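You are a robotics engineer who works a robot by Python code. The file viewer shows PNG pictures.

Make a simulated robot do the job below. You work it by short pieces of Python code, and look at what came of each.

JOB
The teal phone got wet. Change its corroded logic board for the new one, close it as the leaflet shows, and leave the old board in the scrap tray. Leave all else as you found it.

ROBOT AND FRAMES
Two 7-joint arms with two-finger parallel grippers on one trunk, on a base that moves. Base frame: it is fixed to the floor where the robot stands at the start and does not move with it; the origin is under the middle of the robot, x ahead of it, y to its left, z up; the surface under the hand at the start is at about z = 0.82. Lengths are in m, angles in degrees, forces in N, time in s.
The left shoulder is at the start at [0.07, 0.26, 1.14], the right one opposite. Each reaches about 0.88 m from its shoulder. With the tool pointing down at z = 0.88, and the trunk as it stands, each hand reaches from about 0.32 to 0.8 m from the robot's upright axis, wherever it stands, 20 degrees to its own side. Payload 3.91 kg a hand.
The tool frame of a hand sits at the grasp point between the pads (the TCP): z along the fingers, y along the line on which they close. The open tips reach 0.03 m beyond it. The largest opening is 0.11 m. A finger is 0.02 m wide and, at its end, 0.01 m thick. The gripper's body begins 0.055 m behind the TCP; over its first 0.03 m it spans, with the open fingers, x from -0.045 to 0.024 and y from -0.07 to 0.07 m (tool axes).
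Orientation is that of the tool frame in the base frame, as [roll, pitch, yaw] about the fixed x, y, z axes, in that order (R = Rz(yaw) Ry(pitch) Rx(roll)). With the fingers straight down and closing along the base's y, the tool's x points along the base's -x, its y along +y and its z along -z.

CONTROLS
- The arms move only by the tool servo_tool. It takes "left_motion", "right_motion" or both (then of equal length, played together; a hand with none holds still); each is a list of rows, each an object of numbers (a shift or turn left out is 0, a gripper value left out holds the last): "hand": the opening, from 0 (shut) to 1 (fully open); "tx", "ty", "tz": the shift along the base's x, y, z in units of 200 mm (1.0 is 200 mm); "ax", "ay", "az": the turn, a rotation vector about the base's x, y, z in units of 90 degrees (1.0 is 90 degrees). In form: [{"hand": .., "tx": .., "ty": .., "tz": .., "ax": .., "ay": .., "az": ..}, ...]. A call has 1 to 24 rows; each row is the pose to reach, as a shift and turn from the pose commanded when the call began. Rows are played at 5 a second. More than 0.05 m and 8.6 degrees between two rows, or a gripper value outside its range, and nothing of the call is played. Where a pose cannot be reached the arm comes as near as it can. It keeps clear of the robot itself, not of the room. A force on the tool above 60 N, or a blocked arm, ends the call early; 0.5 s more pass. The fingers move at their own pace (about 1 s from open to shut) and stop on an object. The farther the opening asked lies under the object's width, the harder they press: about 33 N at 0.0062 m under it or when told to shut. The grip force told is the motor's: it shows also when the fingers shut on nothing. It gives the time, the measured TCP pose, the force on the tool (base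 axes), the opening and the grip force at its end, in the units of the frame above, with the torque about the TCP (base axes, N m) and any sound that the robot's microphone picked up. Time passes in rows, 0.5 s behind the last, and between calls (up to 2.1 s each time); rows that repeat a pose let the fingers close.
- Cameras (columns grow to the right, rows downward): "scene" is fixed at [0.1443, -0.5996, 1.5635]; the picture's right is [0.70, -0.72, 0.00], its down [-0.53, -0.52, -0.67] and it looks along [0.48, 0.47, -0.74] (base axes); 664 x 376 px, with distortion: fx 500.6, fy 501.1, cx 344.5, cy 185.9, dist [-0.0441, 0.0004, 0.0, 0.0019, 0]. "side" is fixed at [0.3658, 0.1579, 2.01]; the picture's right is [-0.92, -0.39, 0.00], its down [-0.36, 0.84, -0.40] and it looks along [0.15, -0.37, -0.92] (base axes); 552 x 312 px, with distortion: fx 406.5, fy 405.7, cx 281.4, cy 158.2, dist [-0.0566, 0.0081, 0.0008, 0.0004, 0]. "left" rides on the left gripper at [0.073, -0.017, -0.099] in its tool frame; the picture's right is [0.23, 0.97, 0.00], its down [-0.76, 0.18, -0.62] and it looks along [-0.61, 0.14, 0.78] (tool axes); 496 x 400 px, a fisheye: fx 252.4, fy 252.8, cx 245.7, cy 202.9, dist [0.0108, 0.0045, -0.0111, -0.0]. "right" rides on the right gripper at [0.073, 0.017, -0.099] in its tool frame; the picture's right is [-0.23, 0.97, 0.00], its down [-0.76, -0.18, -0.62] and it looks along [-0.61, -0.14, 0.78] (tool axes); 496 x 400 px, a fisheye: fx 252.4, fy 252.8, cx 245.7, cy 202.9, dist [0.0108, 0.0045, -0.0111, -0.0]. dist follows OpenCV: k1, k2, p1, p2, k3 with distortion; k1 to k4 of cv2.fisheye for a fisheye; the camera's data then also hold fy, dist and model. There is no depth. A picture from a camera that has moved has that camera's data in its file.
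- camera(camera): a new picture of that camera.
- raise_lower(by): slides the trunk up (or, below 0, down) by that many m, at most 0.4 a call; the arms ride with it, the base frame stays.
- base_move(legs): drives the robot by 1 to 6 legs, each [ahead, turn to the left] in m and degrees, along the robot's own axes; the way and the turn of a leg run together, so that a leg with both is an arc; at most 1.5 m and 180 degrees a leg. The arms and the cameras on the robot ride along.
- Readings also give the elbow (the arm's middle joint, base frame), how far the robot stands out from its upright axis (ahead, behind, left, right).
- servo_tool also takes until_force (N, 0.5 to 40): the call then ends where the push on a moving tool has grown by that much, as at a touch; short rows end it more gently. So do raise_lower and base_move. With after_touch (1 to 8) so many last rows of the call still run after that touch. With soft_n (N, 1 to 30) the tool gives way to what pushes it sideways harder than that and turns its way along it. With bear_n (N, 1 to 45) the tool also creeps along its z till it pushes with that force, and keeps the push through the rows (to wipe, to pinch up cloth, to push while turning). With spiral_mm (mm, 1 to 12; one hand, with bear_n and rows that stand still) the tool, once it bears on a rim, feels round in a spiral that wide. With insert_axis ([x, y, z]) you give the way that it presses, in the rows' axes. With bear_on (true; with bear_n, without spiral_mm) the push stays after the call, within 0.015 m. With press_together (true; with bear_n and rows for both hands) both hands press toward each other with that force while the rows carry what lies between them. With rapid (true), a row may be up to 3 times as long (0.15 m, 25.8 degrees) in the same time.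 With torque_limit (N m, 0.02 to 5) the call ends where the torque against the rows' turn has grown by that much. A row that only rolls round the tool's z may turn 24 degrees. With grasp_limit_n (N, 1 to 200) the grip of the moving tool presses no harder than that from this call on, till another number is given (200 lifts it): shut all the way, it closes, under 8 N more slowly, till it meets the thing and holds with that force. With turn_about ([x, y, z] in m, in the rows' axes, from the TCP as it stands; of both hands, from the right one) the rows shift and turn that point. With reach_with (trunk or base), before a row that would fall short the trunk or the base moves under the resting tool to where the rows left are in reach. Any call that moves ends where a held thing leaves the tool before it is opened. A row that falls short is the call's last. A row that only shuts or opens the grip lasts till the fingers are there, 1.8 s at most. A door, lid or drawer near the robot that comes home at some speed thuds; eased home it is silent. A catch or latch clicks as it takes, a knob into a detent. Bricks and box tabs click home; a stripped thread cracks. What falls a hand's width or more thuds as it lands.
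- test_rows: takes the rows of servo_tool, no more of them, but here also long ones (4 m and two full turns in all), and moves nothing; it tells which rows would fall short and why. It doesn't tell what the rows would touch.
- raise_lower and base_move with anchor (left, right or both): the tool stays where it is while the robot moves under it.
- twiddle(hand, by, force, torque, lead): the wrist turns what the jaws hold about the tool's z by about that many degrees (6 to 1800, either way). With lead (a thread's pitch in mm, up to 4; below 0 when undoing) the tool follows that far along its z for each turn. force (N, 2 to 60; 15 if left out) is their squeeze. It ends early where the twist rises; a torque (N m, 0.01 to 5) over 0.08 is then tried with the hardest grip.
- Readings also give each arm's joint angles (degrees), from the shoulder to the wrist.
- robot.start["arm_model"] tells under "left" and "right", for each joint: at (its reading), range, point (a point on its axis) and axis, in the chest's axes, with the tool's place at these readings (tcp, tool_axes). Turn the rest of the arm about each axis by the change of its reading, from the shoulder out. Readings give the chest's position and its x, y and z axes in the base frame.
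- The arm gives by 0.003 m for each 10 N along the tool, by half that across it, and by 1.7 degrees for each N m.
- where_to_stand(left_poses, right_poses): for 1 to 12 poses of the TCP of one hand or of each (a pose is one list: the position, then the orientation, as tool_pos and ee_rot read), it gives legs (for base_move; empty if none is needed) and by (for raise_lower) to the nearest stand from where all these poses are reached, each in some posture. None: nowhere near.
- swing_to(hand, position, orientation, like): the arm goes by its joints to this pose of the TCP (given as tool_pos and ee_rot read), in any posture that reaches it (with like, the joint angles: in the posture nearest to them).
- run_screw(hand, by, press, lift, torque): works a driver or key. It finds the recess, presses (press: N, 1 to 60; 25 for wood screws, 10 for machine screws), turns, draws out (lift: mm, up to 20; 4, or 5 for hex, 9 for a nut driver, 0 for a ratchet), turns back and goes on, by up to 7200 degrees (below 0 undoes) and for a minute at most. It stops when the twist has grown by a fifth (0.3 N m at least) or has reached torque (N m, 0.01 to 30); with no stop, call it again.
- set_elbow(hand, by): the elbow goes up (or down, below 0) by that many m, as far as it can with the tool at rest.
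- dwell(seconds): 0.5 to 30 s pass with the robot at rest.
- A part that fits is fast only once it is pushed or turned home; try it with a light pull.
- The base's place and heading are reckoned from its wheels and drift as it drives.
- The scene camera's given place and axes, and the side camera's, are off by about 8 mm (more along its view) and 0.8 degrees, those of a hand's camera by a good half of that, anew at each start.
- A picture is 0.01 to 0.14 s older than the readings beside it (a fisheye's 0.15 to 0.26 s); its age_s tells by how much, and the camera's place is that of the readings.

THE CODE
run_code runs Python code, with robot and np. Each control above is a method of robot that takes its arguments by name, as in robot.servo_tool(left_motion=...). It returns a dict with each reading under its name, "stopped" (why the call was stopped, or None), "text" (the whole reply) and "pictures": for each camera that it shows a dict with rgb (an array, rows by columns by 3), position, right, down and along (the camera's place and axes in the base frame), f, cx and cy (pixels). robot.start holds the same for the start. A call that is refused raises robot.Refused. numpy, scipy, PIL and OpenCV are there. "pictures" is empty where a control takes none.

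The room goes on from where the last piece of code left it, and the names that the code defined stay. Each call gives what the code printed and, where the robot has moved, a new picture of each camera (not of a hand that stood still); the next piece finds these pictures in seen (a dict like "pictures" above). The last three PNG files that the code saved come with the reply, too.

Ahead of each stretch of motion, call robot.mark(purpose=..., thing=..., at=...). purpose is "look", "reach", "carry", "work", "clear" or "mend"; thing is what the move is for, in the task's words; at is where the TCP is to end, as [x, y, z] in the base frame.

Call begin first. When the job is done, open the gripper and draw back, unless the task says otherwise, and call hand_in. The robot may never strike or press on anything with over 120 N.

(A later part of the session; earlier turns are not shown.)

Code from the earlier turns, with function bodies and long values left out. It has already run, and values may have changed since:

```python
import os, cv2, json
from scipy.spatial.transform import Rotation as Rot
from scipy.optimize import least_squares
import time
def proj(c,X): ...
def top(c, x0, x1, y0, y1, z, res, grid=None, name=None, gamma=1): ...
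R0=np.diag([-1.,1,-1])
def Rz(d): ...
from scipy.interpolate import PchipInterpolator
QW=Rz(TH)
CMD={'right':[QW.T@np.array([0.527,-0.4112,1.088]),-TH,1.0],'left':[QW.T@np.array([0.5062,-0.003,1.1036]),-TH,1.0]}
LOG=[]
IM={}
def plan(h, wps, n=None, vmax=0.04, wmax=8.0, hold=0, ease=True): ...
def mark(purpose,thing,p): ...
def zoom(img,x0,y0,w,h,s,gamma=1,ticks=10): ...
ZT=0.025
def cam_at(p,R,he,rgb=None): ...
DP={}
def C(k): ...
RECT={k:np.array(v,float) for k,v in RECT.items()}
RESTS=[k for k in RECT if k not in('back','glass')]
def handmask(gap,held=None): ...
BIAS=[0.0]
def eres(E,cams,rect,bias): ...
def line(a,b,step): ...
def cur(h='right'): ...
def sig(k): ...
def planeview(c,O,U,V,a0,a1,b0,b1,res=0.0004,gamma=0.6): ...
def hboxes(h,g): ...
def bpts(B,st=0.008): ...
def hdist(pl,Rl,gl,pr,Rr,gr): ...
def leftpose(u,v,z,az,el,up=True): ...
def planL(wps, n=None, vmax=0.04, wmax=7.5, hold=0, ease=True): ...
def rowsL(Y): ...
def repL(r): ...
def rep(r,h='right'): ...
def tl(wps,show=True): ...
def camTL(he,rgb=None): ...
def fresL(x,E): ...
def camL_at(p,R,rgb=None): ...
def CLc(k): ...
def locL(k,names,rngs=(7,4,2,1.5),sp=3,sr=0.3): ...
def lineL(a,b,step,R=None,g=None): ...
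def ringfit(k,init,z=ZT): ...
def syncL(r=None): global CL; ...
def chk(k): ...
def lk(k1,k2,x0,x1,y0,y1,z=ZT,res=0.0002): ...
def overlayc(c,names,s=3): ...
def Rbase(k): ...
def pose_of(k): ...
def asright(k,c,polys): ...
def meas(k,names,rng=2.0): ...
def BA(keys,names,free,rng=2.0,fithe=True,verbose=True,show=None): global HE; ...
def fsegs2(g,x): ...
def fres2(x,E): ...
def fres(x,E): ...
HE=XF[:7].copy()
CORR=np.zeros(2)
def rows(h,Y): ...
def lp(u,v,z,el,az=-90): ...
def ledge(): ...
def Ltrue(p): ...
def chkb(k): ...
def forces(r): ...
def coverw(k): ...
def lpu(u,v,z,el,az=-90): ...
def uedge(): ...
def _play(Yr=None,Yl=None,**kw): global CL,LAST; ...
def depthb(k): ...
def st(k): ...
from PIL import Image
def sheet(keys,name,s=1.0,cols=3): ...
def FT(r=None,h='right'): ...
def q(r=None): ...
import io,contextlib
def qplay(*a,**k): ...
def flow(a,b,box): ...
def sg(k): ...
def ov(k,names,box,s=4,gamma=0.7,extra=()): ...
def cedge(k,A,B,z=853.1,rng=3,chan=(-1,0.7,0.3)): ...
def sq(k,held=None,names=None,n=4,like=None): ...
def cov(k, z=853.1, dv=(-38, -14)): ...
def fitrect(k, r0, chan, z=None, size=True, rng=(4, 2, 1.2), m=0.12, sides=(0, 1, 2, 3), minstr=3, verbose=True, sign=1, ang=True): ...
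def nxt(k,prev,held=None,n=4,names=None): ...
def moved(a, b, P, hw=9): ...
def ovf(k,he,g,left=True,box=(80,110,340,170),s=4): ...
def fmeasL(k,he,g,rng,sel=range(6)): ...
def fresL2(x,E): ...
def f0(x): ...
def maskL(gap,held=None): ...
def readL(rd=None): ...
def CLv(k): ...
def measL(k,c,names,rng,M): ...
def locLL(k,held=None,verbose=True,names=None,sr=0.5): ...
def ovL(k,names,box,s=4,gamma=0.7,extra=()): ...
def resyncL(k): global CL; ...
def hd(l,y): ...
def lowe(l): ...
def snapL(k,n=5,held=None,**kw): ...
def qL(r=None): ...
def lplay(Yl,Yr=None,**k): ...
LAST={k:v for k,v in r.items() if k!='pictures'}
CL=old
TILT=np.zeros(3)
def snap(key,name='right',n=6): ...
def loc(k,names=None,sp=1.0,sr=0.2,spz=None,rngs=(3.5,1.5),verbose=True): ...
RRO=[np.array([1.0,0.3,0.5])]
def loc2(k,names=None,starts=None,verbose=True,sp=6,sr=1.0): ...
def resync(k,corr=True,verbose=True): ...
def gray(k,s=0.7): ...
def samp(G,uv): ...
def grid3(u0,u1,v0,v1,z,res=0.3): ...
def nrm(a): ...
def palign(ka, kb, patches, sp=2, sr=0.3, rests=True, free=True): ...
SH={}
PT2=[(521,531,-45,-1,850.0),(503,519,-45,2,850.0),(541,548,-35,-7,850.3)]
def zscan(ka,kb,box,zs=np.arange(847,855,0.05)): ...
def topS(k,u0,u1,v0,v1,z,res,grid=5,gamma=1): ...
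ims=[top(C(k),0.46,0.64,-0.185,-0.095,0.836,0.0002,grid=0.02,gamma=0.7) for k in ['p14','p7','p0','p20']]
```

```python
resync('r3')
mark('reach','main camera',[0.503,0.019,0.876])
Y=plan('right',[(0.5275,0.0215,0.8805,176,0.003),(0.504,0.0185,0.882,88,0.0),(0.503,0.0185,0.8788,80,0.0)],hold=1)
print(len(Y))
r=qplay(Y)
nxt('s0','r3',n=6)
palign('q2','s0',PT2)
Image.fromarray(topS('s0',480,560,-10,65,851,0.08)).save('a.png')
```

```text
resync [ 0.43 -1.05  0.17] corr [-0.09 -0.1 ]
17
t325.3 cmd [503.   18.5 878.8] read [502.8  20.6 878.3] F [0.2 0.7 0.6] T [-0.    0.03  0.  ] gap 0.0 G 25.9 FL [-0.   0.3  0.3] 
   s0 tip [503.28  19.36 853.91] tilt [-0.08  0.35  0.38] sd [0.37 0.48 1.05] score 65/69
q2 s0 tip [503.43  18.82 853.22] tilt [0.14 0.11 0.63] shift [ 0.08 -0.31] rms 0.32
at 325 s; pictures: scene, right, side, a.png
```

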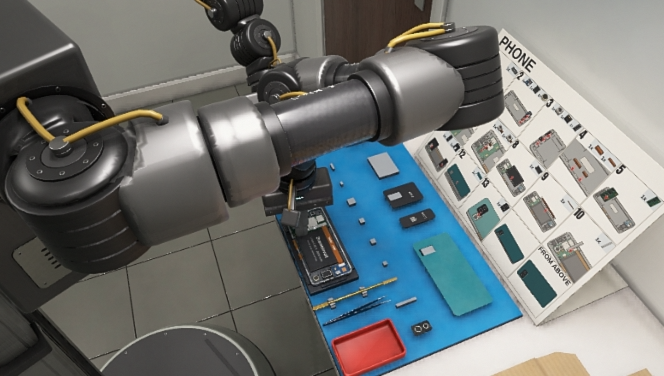

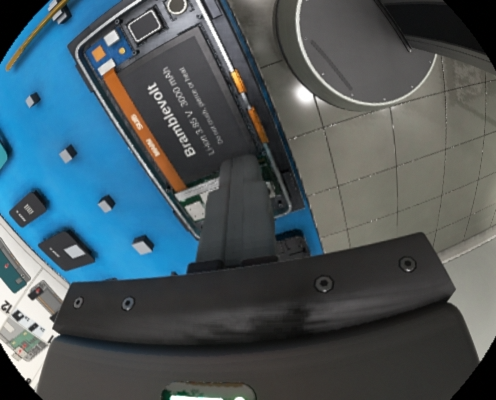

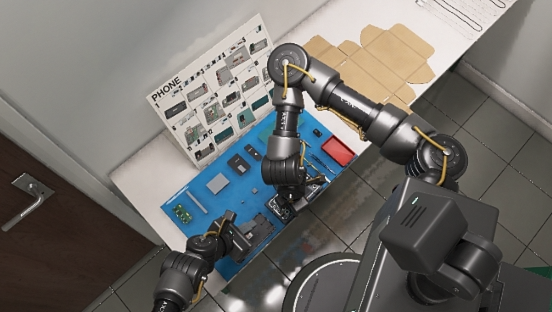

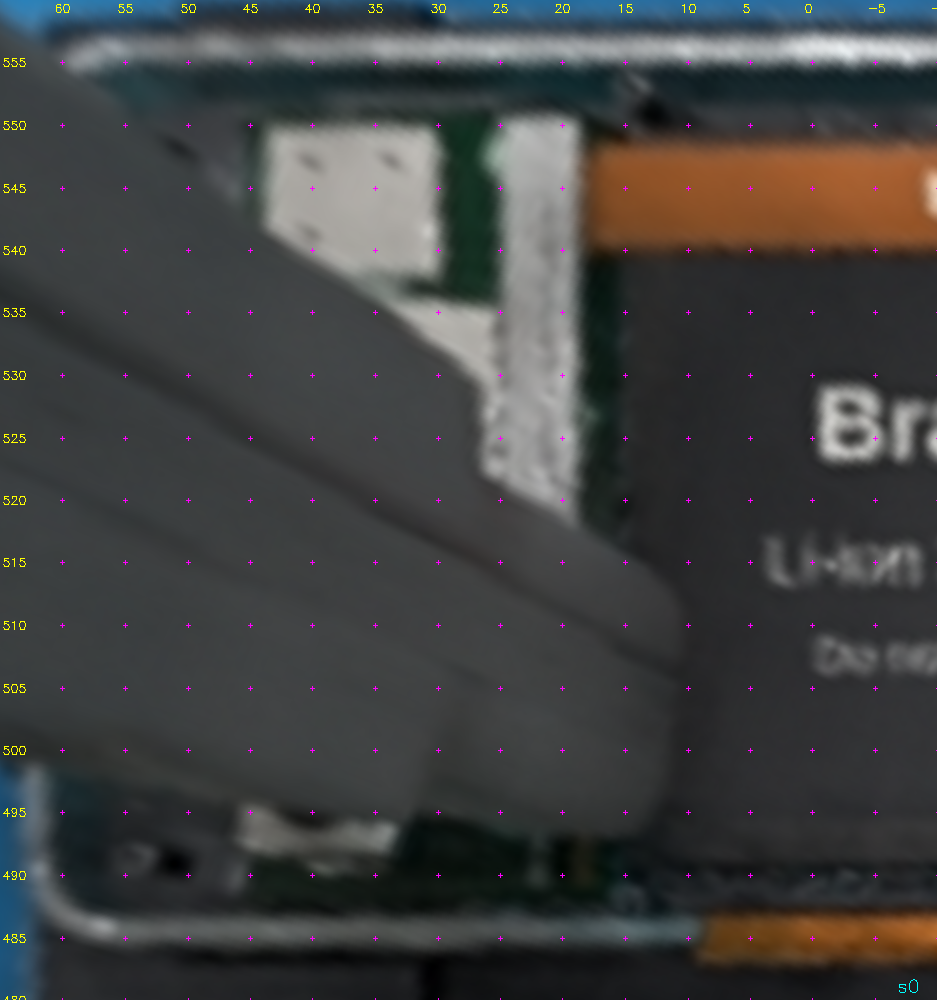

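```python
def ploc(k,prev,patches=None,ref='q2',held=None,n=6,free=True):
    b=io.StringIO()
    with contextlib.redirect_stdout(b): nxt(k,prev,held=held,n=n)
    d=palign(ref,k,patches or PT2,free=free); DP[k]=d[:6]; SH[k]=d[6:]+SH.get(ref,0)
    p,R=pose_of(k); return (p+R@[0,0,ZT])*1000
d=palign('q2','s0',PT2); DP['s0']=d[:6]; SH['s0']=d[6:]
resync('s0')
c0=cur(); c1=c0.copy(); c1[:3]=[0.5032,0.0212,0.8762]
Y=np.vstack([line(c0,c1,0.001),[c1]])
r=qplay(Y)
t=ploc('s1','s0')
```

```text
q2 s0 tip [503.43  18.82 853.22] tilt [0.14 0.11 0.63] shift [ 0.08 -0.31] rms 0.32
   resync [ 0.48  0.27 -0.58] corr [-0.14 -0.11]
t326.8 cmd [503.2  21.2 876.2] read [501.4  24.3 876.3] F [-0.5  0.1 -0.7] T [0.03 0.   0.03] gap 0.0 G 26.1 FL [-0.8 -0.1 -0.3] 
q2 s1 tip [503.09  21.07 851.46] tilt [ 0.07 -0.13  0.55] shift [ 0.02 -0.32] rms 0.32
at 327 s; pictures: scene, side
```

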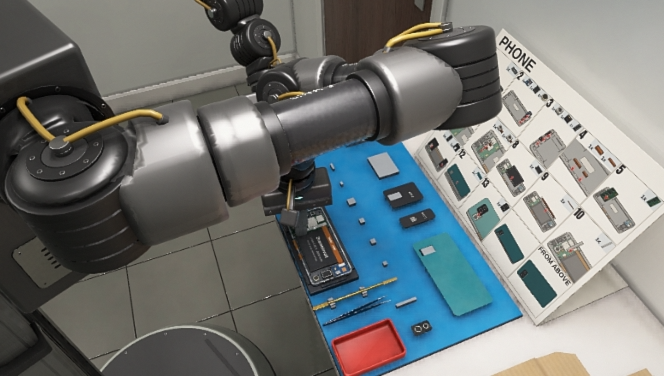

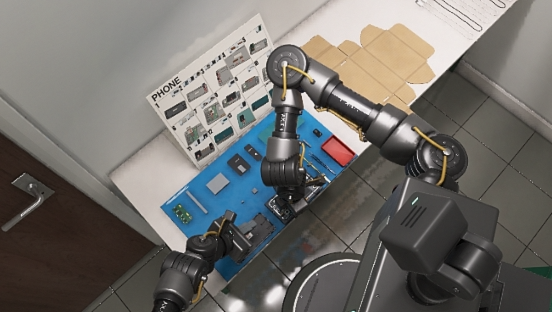

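```python
mark('work','main camera',[0.503,0.025,0.876])
c0=cur(); c1=c0+[0,0.0042,-0.0004,0,0]
Y=np.vstack([line(c0,c1,0.0007),[c1]*2])
r=qplay(Y)
t=ploc('s2','s1')
Image.fromarray(np.hstack([topS(k,480,530,5,65,852,0.08,gamma=0.7) for k in ['s1','s2']])).save('a.png')
```

```text
t328.7 cmd [503.2  25.4 875.8] read [502.   23.2 874. ] F [-0.2 -4.   1. ] T [-0.11 -0.02  0.  ] gap 0.0 G 25.4 FL [ 0.1 -0.2 -0.2] 
   > heard: snap
q2 s2 tip [502.86  22.33 850.55] tilt [-0.27 -0.11  0.55] shift [ 0.03 -0.22] rms 0.32
at 329 s; pictures: scene, side, a.png
```

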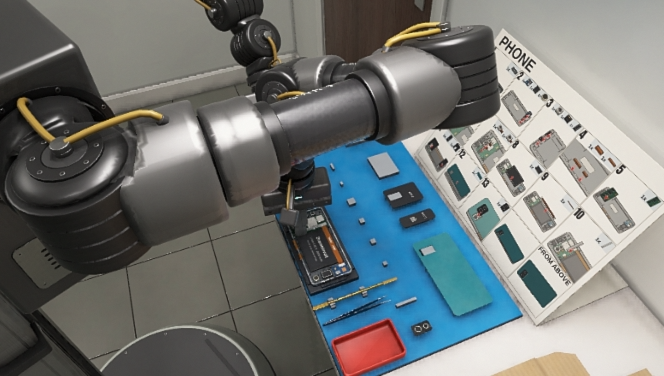

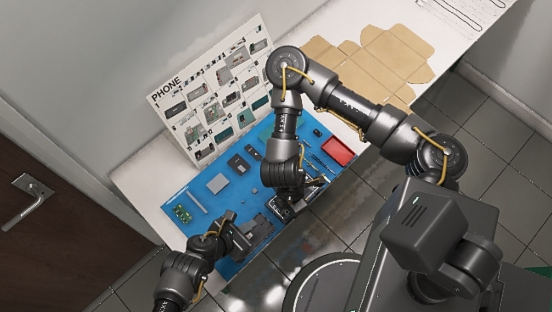

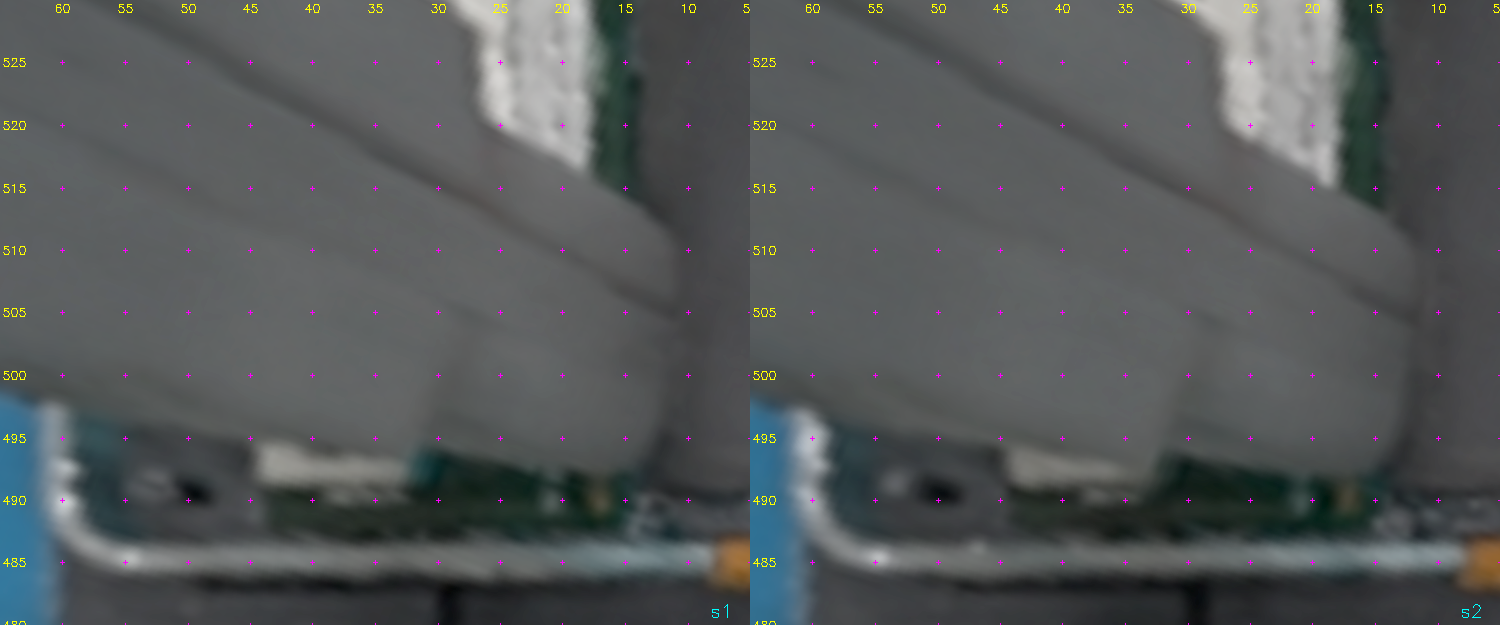

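```python
c0=cur(); c1=c0+[0,0.0002,0.0014,0,0]
Y=np.vstack([line(c0,c1,0.0004),[c1]*1])
r=qplay(Y)
t=ploc('s3','s2')
Image.fromarray(np.hstack([topS(k,480,530,5,65,852,0.08,gamma=0.7) for k in ['s2','s3']])).save('a.png')
```

```text
t330.1 cmd [503.2  25.6 877.2] read [501.8  24.2 877.5] F [ 0.6 -2.4  0.8] T [-0.09  0.02  0.03] gap 0.0 G 25.3 FL [ 0.4 -0.5  0.3] 
   > heard: pop
q2 s3 tip [502.98  23.25 852.46] tilt [-0.23 -0.12  0.59] shift [ 0.02 -0.31] rms 0.32
at 330 s; pictures: scene, side, a.png
```

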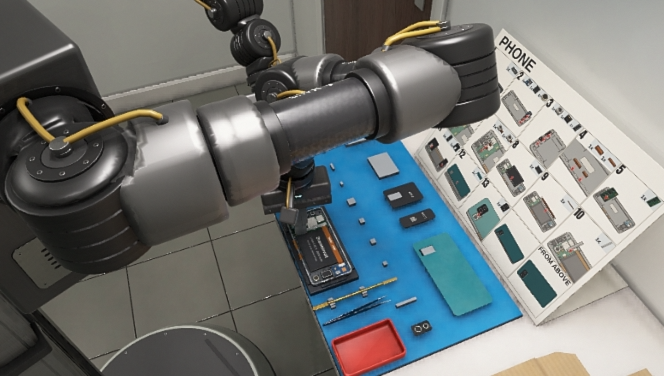

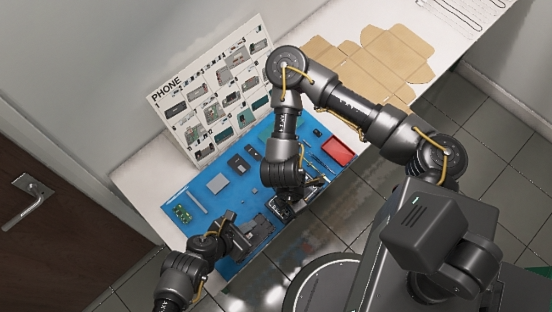

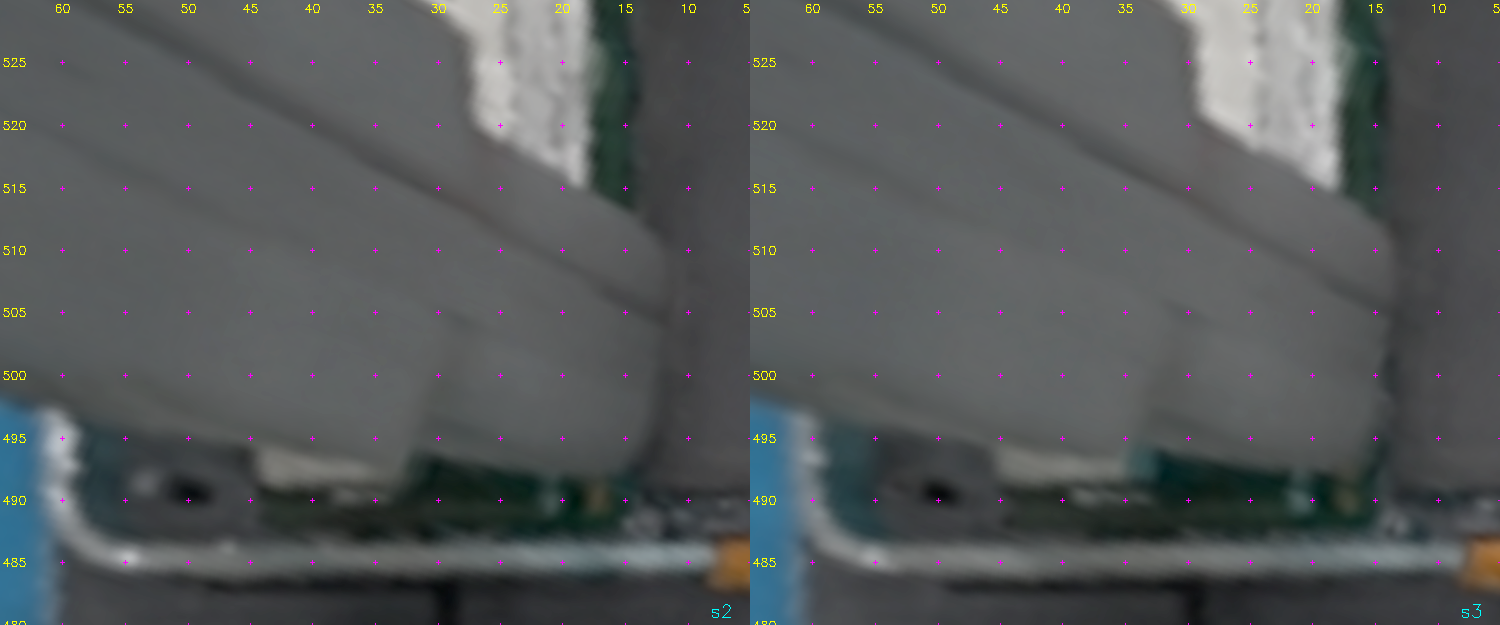

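```python
mark('work','second camera',[0.517,0.0265,0.876])
Y=plan('right',[(0.5033,0.0225,0.8768),(0.505,0.0200,0.8768),(0.5165,0.0205,0.8765),(0.5172,0.022,0.8761)],n=8)
c1=Y[-1]; c2=c1+[0,0.0046,-0.0003,0,0]
Y=np.vstack([Y,line(c1,c2,0.0008),[c2]*2])
r=qplay(Y)
t=ploc('s4','s3')
Image.fromarray(np.hstack([topS(k,480,530,5,65,852,0.08,gamma=0.7) for k in ['s3','s4']])).save('a.png')
```

```text
t333.6 cmd [517.2  26.6 875.8] read [516.7  25.6 875.8] F [ 0.1 -4.1  1.1] T [-0.07  0.02  0.05] gap 0.0 G 26.1 FL [ 0.  -0.1 -0.1] 
q2 s4 tip [517.05  24.16 851.03] tilt [-0.25 -0.2   0.49] shift [-0.15 -0.19] rms 0.3
at 334 s; pictures: scene, right, side, a.png
```

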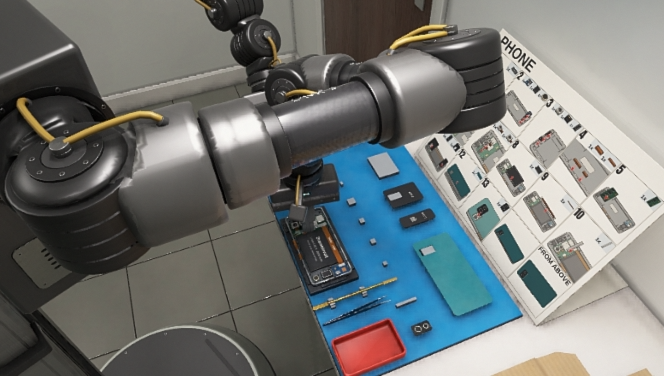

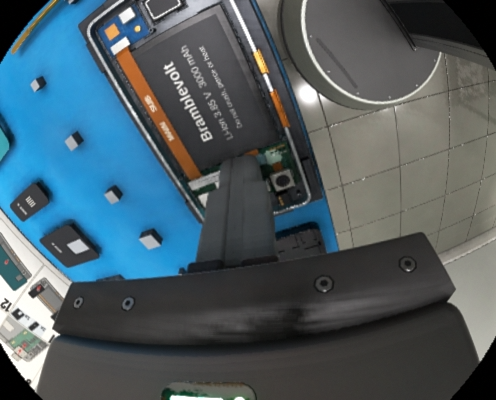

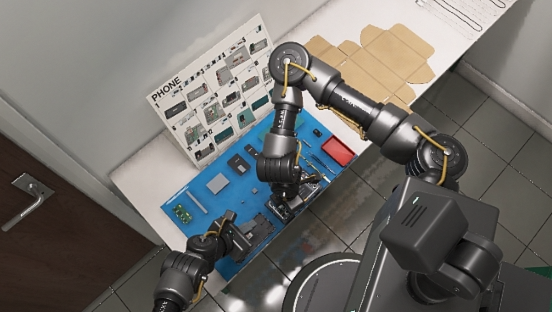

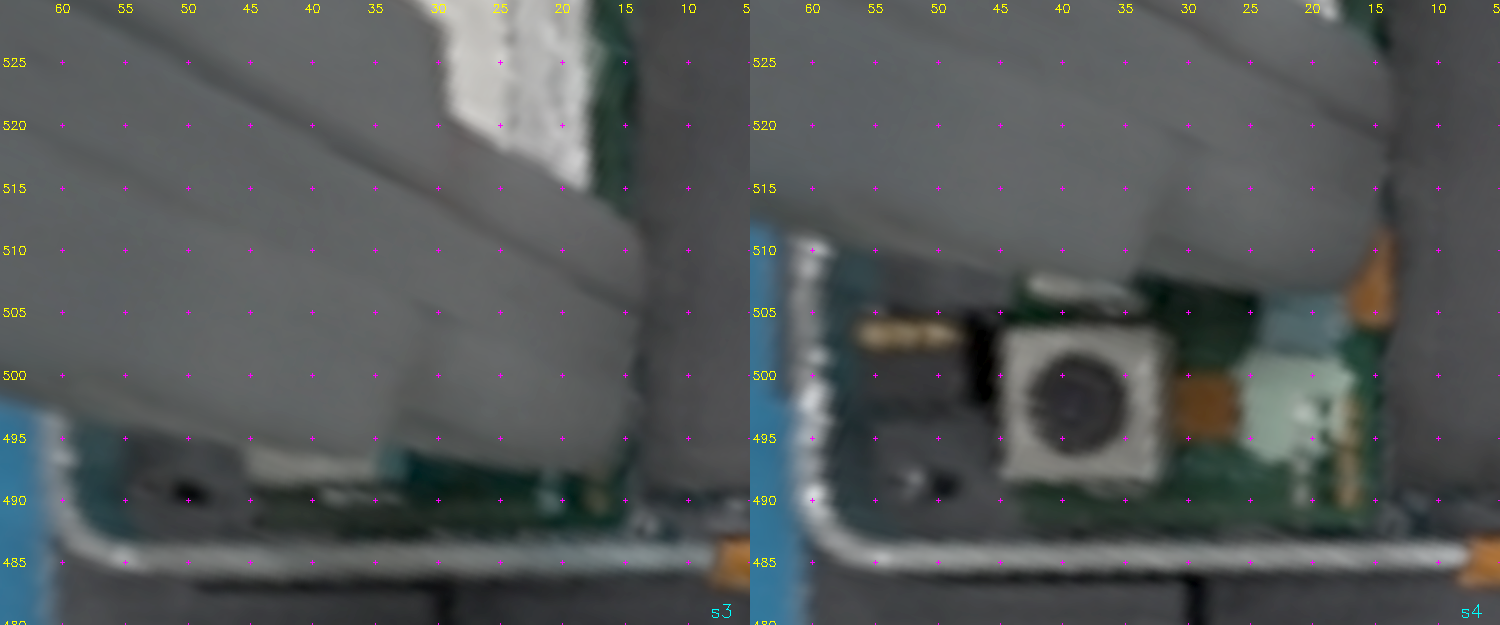

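```python
c0=cur(); c1=c0+[0,0.0,0.0012,0,0]
Y=np.vstack([line(c0,c1,0.0004),[c1]*1])
r=qplay(Y)
t=ploc('s5','s4')
Image.fromarray(np.hstack([topS(k,480,530,5,65,852,0.08,gamma=0.7) for k in ['s4','s5']])).save('a.png')
```

```text
t334.5 cmd [517.2  26.6 877. ] read [516.7  25.7 875.9] F [-0.3 -3.2 -1.7] T [-0.12 -0.04  0.04] gap 0.0 G 25.8 FL [ 0.1  0.2 -0.5] 
q2 s5 tip [517.09  24.23 851.18] tilt [-0.36 -0.11  0.51] shift [-0.1  -0.15] rms 0.3
at 335 s; pictures: scene, side, a.png
```

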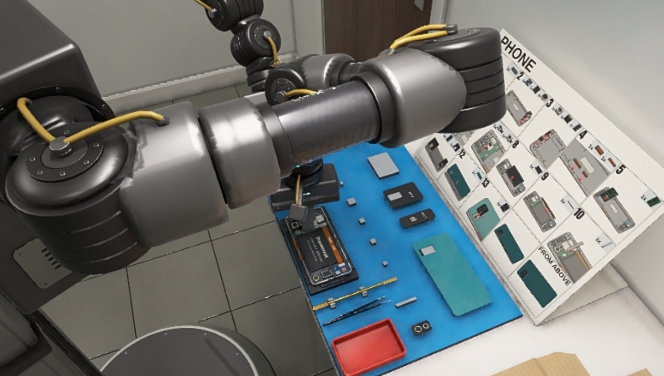

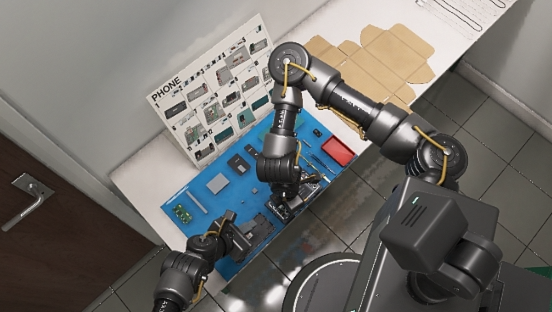

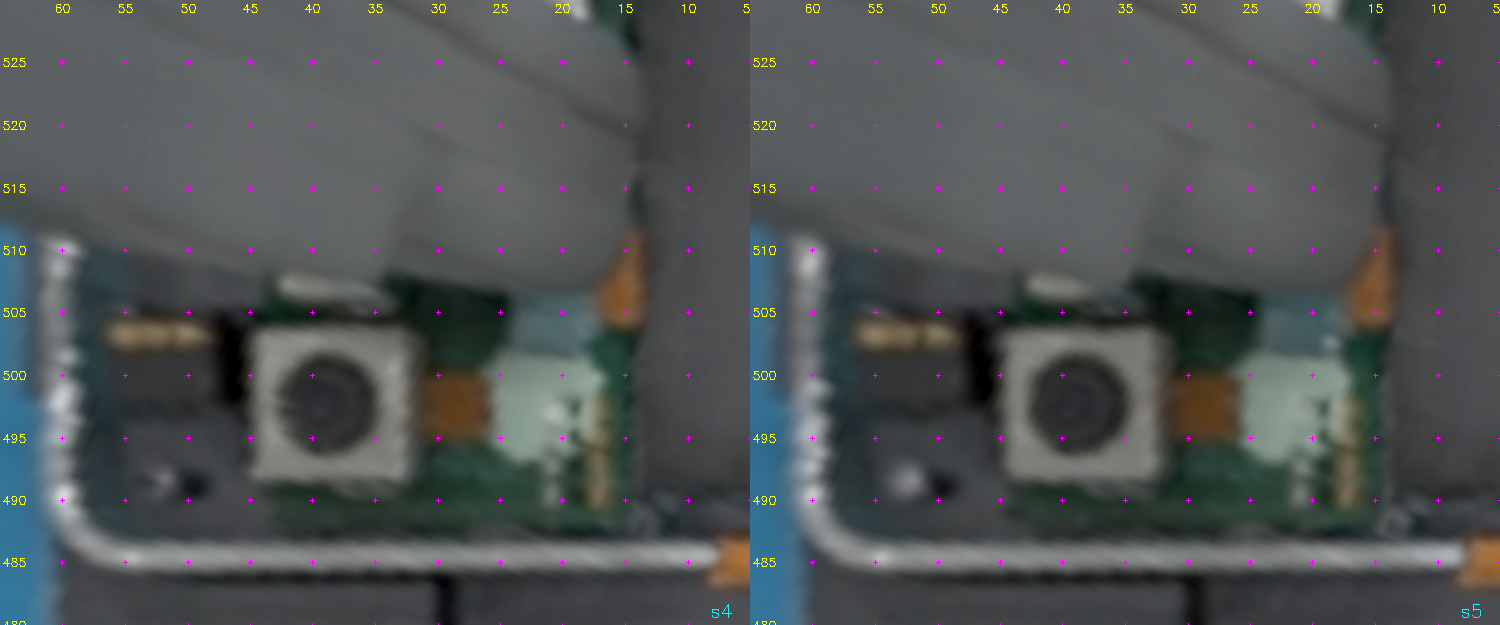

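```python
c0=cur(); c1=c0+[0,0.0007,0.0005,0,0]
Y=np.vstack([line(c0,c1,0.0004),[c1]*1])
r=qplay(Y)
t=ploc('s6','s5')
Image.fromarray(np.hstack([topS(k,480,530,5,65,852,0.08,gamma=0.7) for k in ['s5','s6']])).save('a.png')
```

```text
t335.4 cmd [517.2  27.3 877.5] read [516.7  25.7 875.9] F [-0.5 -3.2 -1.3] T [-0.14  0.02  0.03] gap 0.0 G 25.9 FL [ 0.8 -0.7 -0.3] 
q2 s6 tip [517.1   24.28 851.14] tilt [-0.41 -0.15  0.51] shift [-0.11 -0.12] rms 0.3
at 335 s; pictures: scene, side, a.png
```

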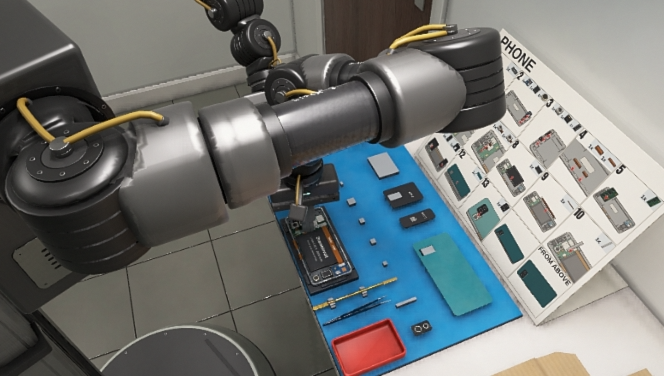

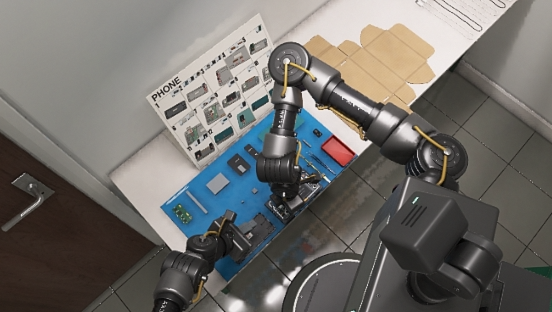

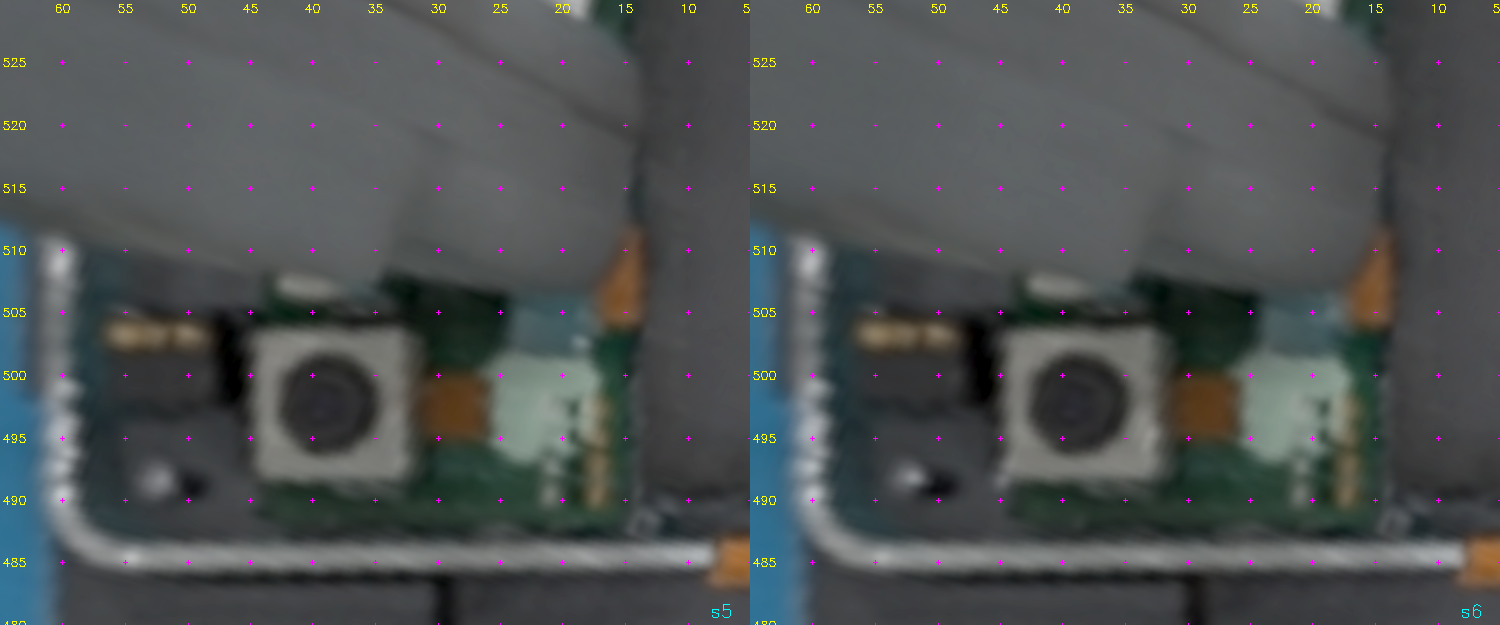

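```python
c0=cur(); c1=c0+[0,0.0008,0.0007,0,0]
Y=np.vstack([line(c0,c1,0.0005),[c1]*1])
r=qplay(Y)
t=ploc('s7','s6')
Image.fromarray(np.hstack([topS(k,480,530,5,65,852,0.08,gamma=0.7) for k in ['s6','s7']])).save('a.png')
```

```text
t336.3 cmd [517.2  28.1 878.2] read [516.6  25.1 874.6] F [ 0.1 -4.3 -1.9] T [-0.13 -0.02  0.02] gap 0.0 G 25.9 FL [-0.9  0.9  0.3] 
q2 s7 tip [517.17  24.52 849.82] tilt [-0.45 -1.16  0.41] shift [-0.11  0.13] rms 0.32
at 336 s; pictures: scene, side, a.png
```

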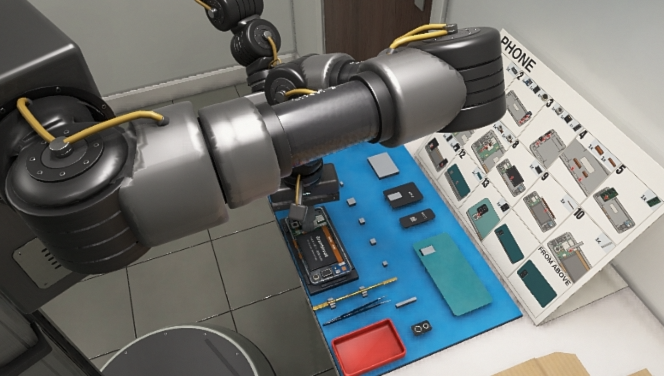

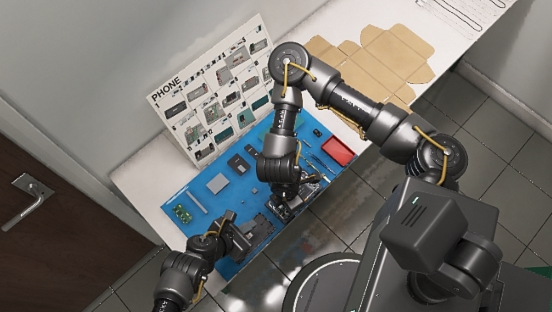

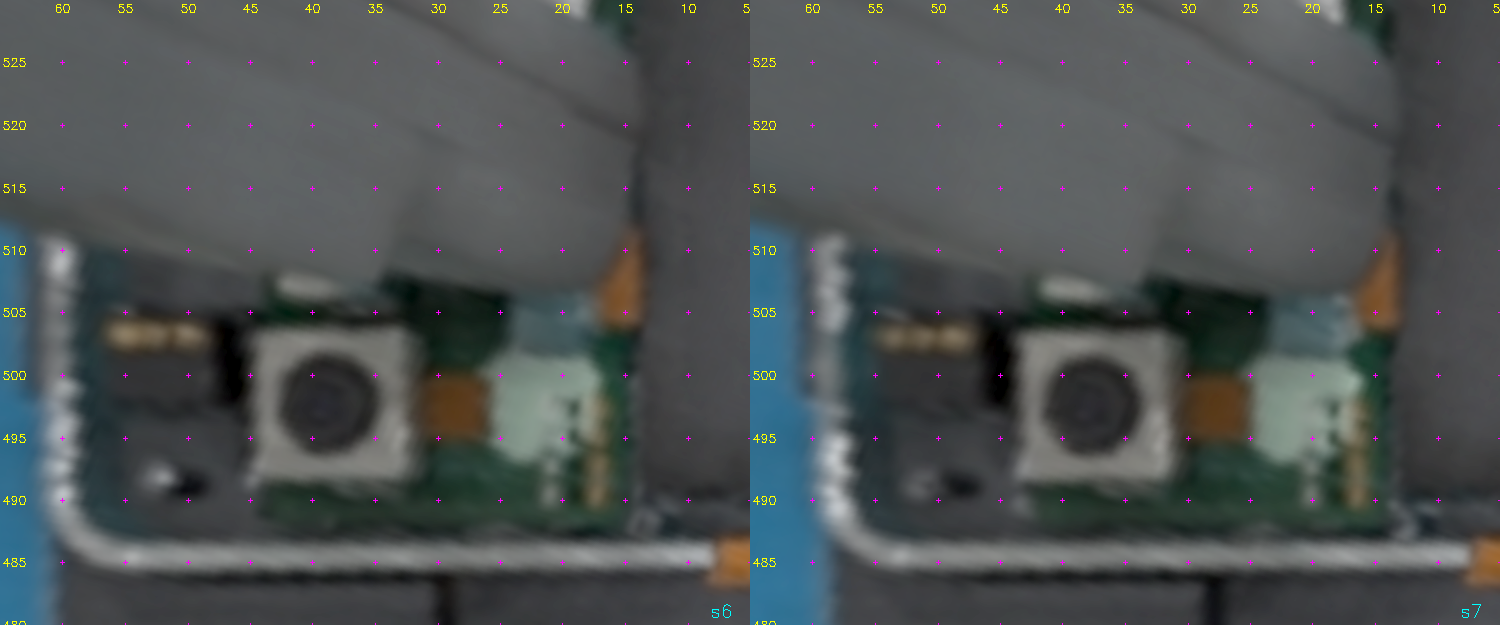

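```python
def d_from(k,p,R): return np.r_[(p-IM[k]['cmd'][0])*1000,np.degrees(Rot.from_matrix(R@Rbase(k).T).as_rotvec())]
def pfit(kb,refs,starts,free=True,sp=3,sr=0.4,mu=None,names=None):
    # refs: list of (ka,patch)
    Gb=gray(kb); PP=[];Ta=[]; M=handmask(IM[kb]['read']['right_finger_gap'],IM[kb].get('held'))
    p=IM[kb]['cmd'][0]; Rb=Rbase(kb); best=None
    DP[kb]=np.array(starts[0],float); c0=C(kb)
    for ka,p_ in refs:
        P=grid3(*p_,0.4)[0]; uv=proj(c0,P); ok=(uv[:,0]>6)&(uv[:,0]<490)&(uv[:,1]>6)&(uv[:,1]<394); ok[ok]=~M[uv[ok,1].round().astype(int),uv[ok,0].round().astype(int)]
        if ok.sum()<150: continue
        P=P[ok]; PP.append(P); Ta.append(nrm(samp(gray(ka),proj(C(ka),P+np.r_[SH.get(ka,np.zeros(2)),0]/1000))))
    mu=np.zeros(6) if mu is None else mu
    for d0 in starts:
        d=np.r_[d0,0,0]
        for rg in (3,1.2):
            DP[kb]=d[:6]; E=meas(kb,names or RESTS,rg)
            def f(d):
                c=cam_at(p+d[:3]/1000,Rot.from_rotvec(np.radians(d[3:6])).as_matrix()@Rb,HE)
                o=[(nrm(samp(Gb,proj(c,P+[d[6]/1000,d[7]/1000,0])))-T)*0.67 for P,T in zip(PP,Ta)]
                if E: o.append(np.concatenate(eres(E,{kb:c},RECT,BIAS[0]))/0.3)
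                return np.r_[np.concatenate(o) if o else [],(d[:6]-mu)/np.array([sp]*3+[sr]*3),d[6:]/(1 if free else 0.01)]
            s=least_squares(f,d,loss='soft_l1',x_scale=[1,1,1,.3,.3,.3,1,1],diff_step=None,max_nfev=25); d=s.x
        nP=sum(len(P) for P in PP); e=s.fun[nP:-8]*0.3
        sc_=np.exp(-(e/0.35)**2).sum()-0.5*np.sum(s.fun[:nP]**2)-0.5*np.sum(s.fun[-8:]**2)
        if best is None or sc_>best[0]: best=(sc_,d.copy(),np.sqrt(np.mean(s.fun[:nP]**2))/0.67 if nP else 0,np.exp(-(e/0.35)**2).sum(),len(e),nP)
    d=best[1]; DP[kb]=d[:6]; SH[kb]=d[6:]; pp,R=pose_of(kb); tip=(pp+R@[0,0,ZT])*1000
    print('  ',kb,'tip',tip.round(2),'tilt',d[3:6].round(2),'shift',d[6:].round(2),'rms %.2f (%d) edges %.0f/%d'%(best[2],best[5],best[3],best[4]))
    return tip
REFS=[('q2',p_) for p_ in PT2]
def ploc(k,prev,held=None,n=6,refs=None,new=True,**kw):
    if new: snap(k,n=n); IM[k]['held']=held
    pp,Rp=pose_of(prev); rd_=IM[k]['read']
    dp=QW.T@np.array(rd_['right_tool_pos'])*1000+RRO[0]-IM[k]['cmd'][0]*1000
    S=[np.r_[0,0,0,0,0,DP[prev][5]],np.r_[dp,0,0,DP[prev][5]]]
    d=d_from(k,pp,Rp)
    if np.abs(d[:3]).max()<5 and np.abs(d[3:]).max()<3: S=[d]+S
    return pfit(k,REFS if refs is None else refs,S,**kw)
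t0=time.time(); ploc('s7','s6',new=False); print(time.time()-t0)
Image.fromarray(np.hstack([topS(k,480,530,5,65,852,0.08,gamma=0.7) for k in ['s6','s7']])).save('a.png')
```

```text
s7 tip [517.7   24.34 851.07] tilt [-0.3  -0.23  0.52] shift [0.78 0.07] rms 0.33 (8730) edges 55/74
8.558451175689697
at 336 s; pictures: a.png
```

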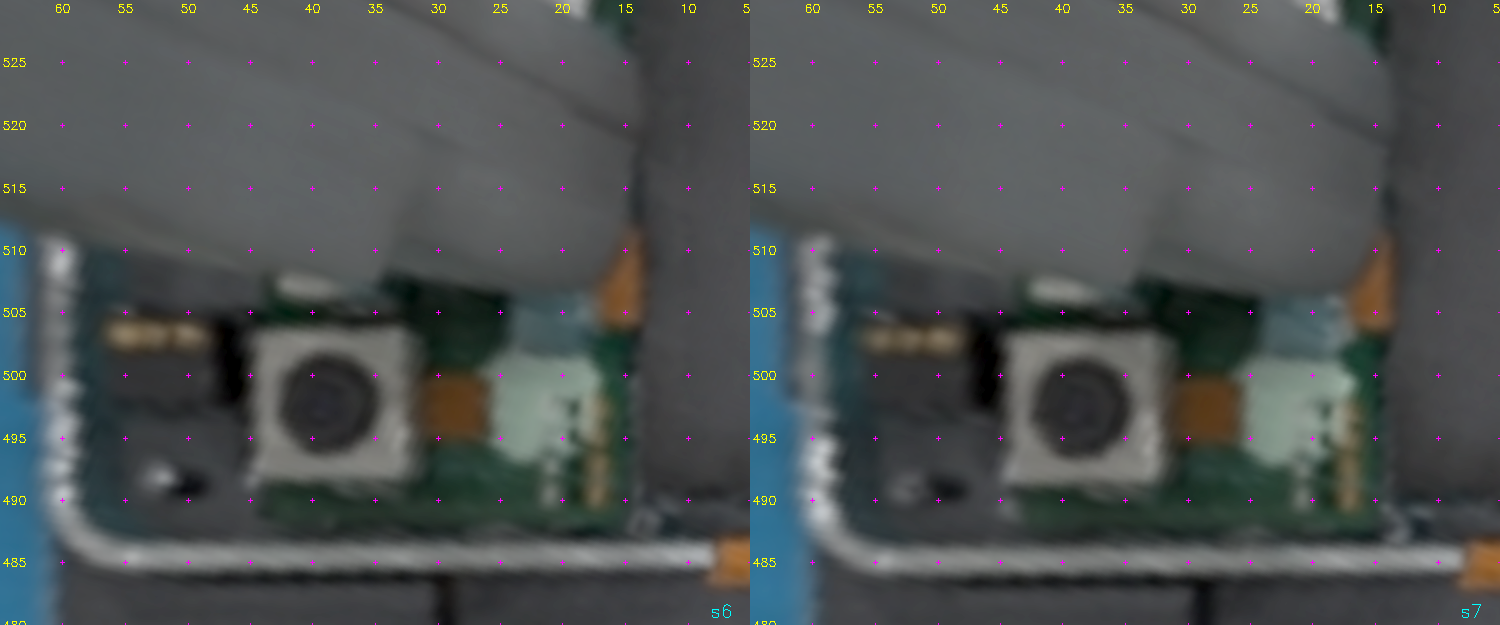

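```python
sv=DP['s7'].copy()
pfit('s7',[],[d_from('s7',*pose_of('s6'))],sp=2,sr=0.15,mu=d_from('s7',*pose_of('s6')))
for P in [(485.3,0,852),(485.3,40,852),(545,-20,850.6),(526,-3,850),(546,-70,850),(497,-75,850),(497.5,38,852.4),(488,-40,850)]:
    print(P,moved('s6','s7',P))
print(flow('s6','s7',(130,60,230,140)),flow('s6','s7',(130,220,170,255)),flow('s6','s7',(60,130,90,155)))
Image.fromarray(np.hstack([zoom(IM[k]['rgb'],60,0,280,260,3.2,gamma=0.7,ticks=0) for k in ['s6','s7']])).save('a.png')
```

```text
s7 tip [517.04  24.46 851.88] tilt [-0.47 -0.14  0.41] shift [0. 0.] rms 0.00 (0) edges 68/73
(485.3, 0, 852) ('px', array([0.51, 0.72]), 'per mm z', array([0.23, 0.59]), 'xy', array([-0.11,  0.46]))
(485.3, 40, 852) ('px', array([0.05, 0.01]), 'per mm z', array([0.31, 0.9 ]), 'xy', array([-0.03,  0.02]))
(545, -20, 850.6) ('px', array([-0.66,  1.37]), 'per mm z', array([-0.54,  0.64]), 'xy', array([0.76, 0.51]))
(526, -3, 850) ('px', array([-0.07,  1.32]), 'per mm z', array([-0.26,  0.71]), 'xy', array([0.39, 0.68]))
(546, -70, 850) ('px', array([-2.24,  0.47]), 'per mm z', array([-0.89,  0.17]), 'xy', array([ 1.23, -0.54]))
(497, -75, 850) None
(497.5, 38, 852.4) ('px', array([0.34, 0.86]), 'per mm z', array([0.19, 0.92]), 'xy', array([0.  , 0.64]))
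(488, -40, 850) ('px', array([0.82, 1.26]), 'per mm z', array([-0.02,  0.05]), 'xy', array([-0.11,  0.72]))
[-0.59  0.63] [ 0.24 -0.53] [ 0.41 -0.45]
at 336 s; pictures: a.png
```

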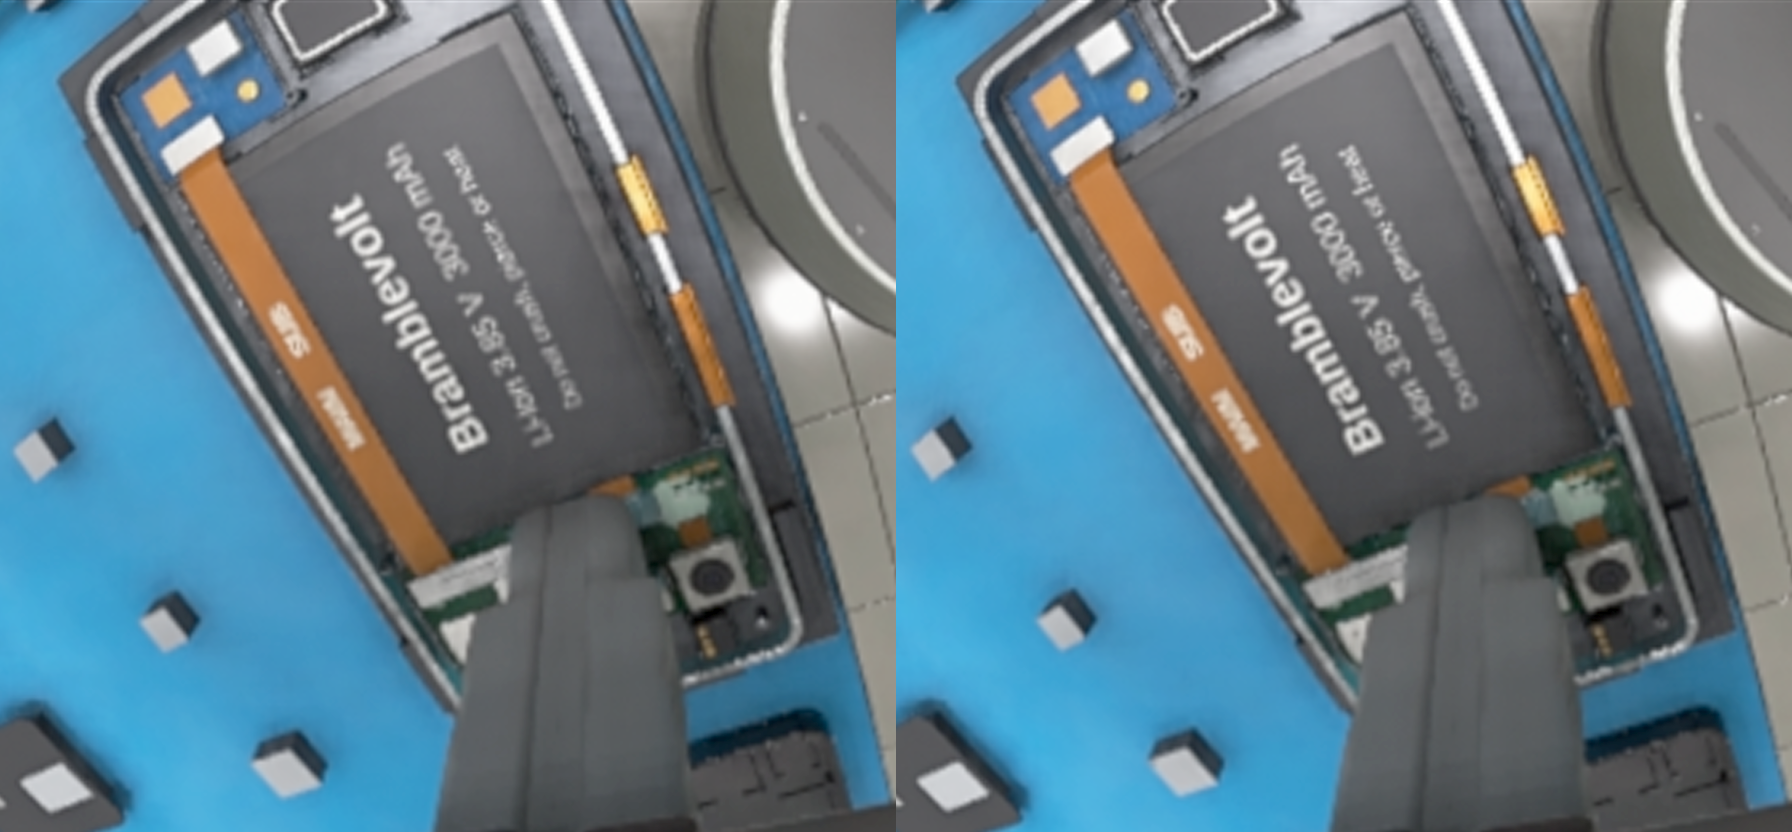

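```python
def tR(yaw,tu,tv): return Rot.from_rotvec(np.radians([tu,tv,0])).as_matrix()@Rz(yaw)@R0
def tcur():
    R=tR(CMD['right'][1],TILT[0],TILT[1]); tip=CMD['right'][0]+R[:,2]*ZT
    return np.r_[tip*1000,CMD['right'][1],CMD['right'][2]*110,TILT[0],TILT[1]]
def tplan(wps,n=None,vmax=40,wmax=8.0,hold=0,ease=True,start=None):
    K=[tcur() if start is None else np.array(start,float)]
    for w in wps:
        w=list(w)+[None]*(7-len(w)); K.append(np.array([K[-1][i] if w[i] is None else w[i] for i in range(7)],float))
    K=np.array(K); d=np.diff(K,axis=0)
    seg=np.maximum.reduce([np.linalg.norm(d[:,:3],axis=1)/vmax,np.linalg.norm(d[:,[3,5,6]],axis=1)/wmax,np.abs(d[:,4])/30,np.full(len(d),0.5)])
    s=np.r_[0,np.cumsum(seg)]; f=PchipInterpolator(s,K,axis=0); N=n or max(1,int(np.ceil(s[-1]*(1.15 if ease else 1))))
    while True:
        t=np.linspace(0,1,N+1)
        if ease and N>3: t=t-0.3*np.sin(2*np.pi*t)/(2*np.pi)
        Y=f(t*s[-1]); dd=np.diff(Y,axis=0)
        if np.linalg.norm(dd[:,:3],axis=1).max()<47 and np.linalg.norm(dd[:,[3,5,6]],axis=1).max()<8.3: break
        N+=1
    return np.vstack([Y[1:]]+[Y[-1:]]*hold)
def tline(a,d,n): return np.array(a,float)+np.linspace(0,1,n+1)[1:,None]*np.r_[d,np.zeros(7-len(d))]
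def trows(Y):
    c=tcur(); Rc_=tR(c[3],c[5],c[6]); Pc=c[:3]/1000-Rc_[:,2]*0.030; out=[]
    for i,y in enumerate(Y):
        w=min(1,(i+1)/max(1,min(len(Y),3))); R=tR(y[3],y[5],y[6]); P=y[:3]/1000-R[:,2]*0.030
        t=QW@(P-Pc)/0.2; a=QW@(Rot.from_rotvec(np.radians([CORR[0]*w,CORR[1]*w,0]))*Rot.from_matrix(R@Rc_.T)).as_rotvec()/(np.pi/2)
        out.append(dict(hand=float(np.clip(y[4]/110,0,1)),tx=float(t[0]),ty=float(t[1]),tz=float(t[2]),ax=float(a[0]),ay=float(a[1]),az=float(a[2])))
    return out
def tset(y):
    global TILT
    R=tR(y[3],y[5],y[6]); CMD['right']=[y[:3]/1000-R[:,2]*ZT,float(y[3]),float(y[4]/110)]; TILT=np.array([y[5],y[6],0.])
def tplay(Y,Yl=None,**kw):
    global LAST,CL
    Y=np.array(Y,float)
    if Yl is not None:
        N=max(len(Y),len(Yl)); Y=np.vstack([Y]+[Y[-1:]]*(N-len(Y))); Yl=list(Yl)+[Yl[-1]]*(N-len(Yl))
    for i in range(0,len(Y),24):
        a=dict(right_motion=trows(Y[i:i+24]))
        if Yl is not None: a['left_motion']=rowsL(Yl[i:i+24])
        r=robot.servo_tool(**a,**kw); CORR[:]=0; tset(Y[i:i+24][-1])
        if Yl is not None: y=Yl[i:i+24][-1]; CL=[y[0].copy(),y[1].copy(),y[2]]
        LAST={k:v for k,v in r.items() if k!='pictures'}; LOG.append((cur(),list(CL),LAST))
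        F,T=FT(r); c=tcur()
        print('t%.1f'%r['time_s'],'cmd',c.round(1),'read',(QW.T@np.array(r['right_tool_pos'])*1000+RRO[0]-[0,0,25]).round(1),'F',F.round(1),'T',T.round(2),'gap %.1f'%(r['right_finger_gap']*1000),'G',r['right_gripper_force'],'HEARD '+r['heard'] if r.get('heard') else '')
        if Yl is not None: qL(r)
        known=('time_s','left_','right_','trunk','robot x','stands','chest','right joints','left joints','heard')
        for l in r['text'].split('\n'):
            if not l.startswith(known): print('   >',l)
        if r['stopped']: print('STOPPED'); break
    return r
def tmark(purpose,thing,tip): mark(purpose,thing,np.array(tip[:3],float)/1000+[0,0,0.030])
print(TILT,RRO,tcur())
TILT=np.zeros(3)
c0=tcur()
Y=np.vstack([tline(c0,[0,0.6,-3.9],4)]); Y=np.vstack([Y,tline(Y[-1],[0,1.2,0],2),[Y[-1]+[0,1.2,0,0,0,0,0]]])
r=tplay(Y)
ploc('s8','s6')
```

```text
[0. 0. 0.] [array([1. , 0.3, 0.5])] [517.2  28.1 853.2  80.    0.    0.    0. ]
t337.8 cmd [517.2  29.9 849.3  80.    0.    0.    0. ] read [516.3  27.  850.9] F [ 1.3 -8.5  5. ] T [-0.22  0.04  0.07] gap 0.0 G 25.9 HEARD pop
   s8 tip [518.03  26.91 850.69] tilt [-0.14  0.19  0.51] shift [ 1.34 -0.06] rms 0.75 (8730) edges 14/42
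at 338 s; pictures: scene, side
```

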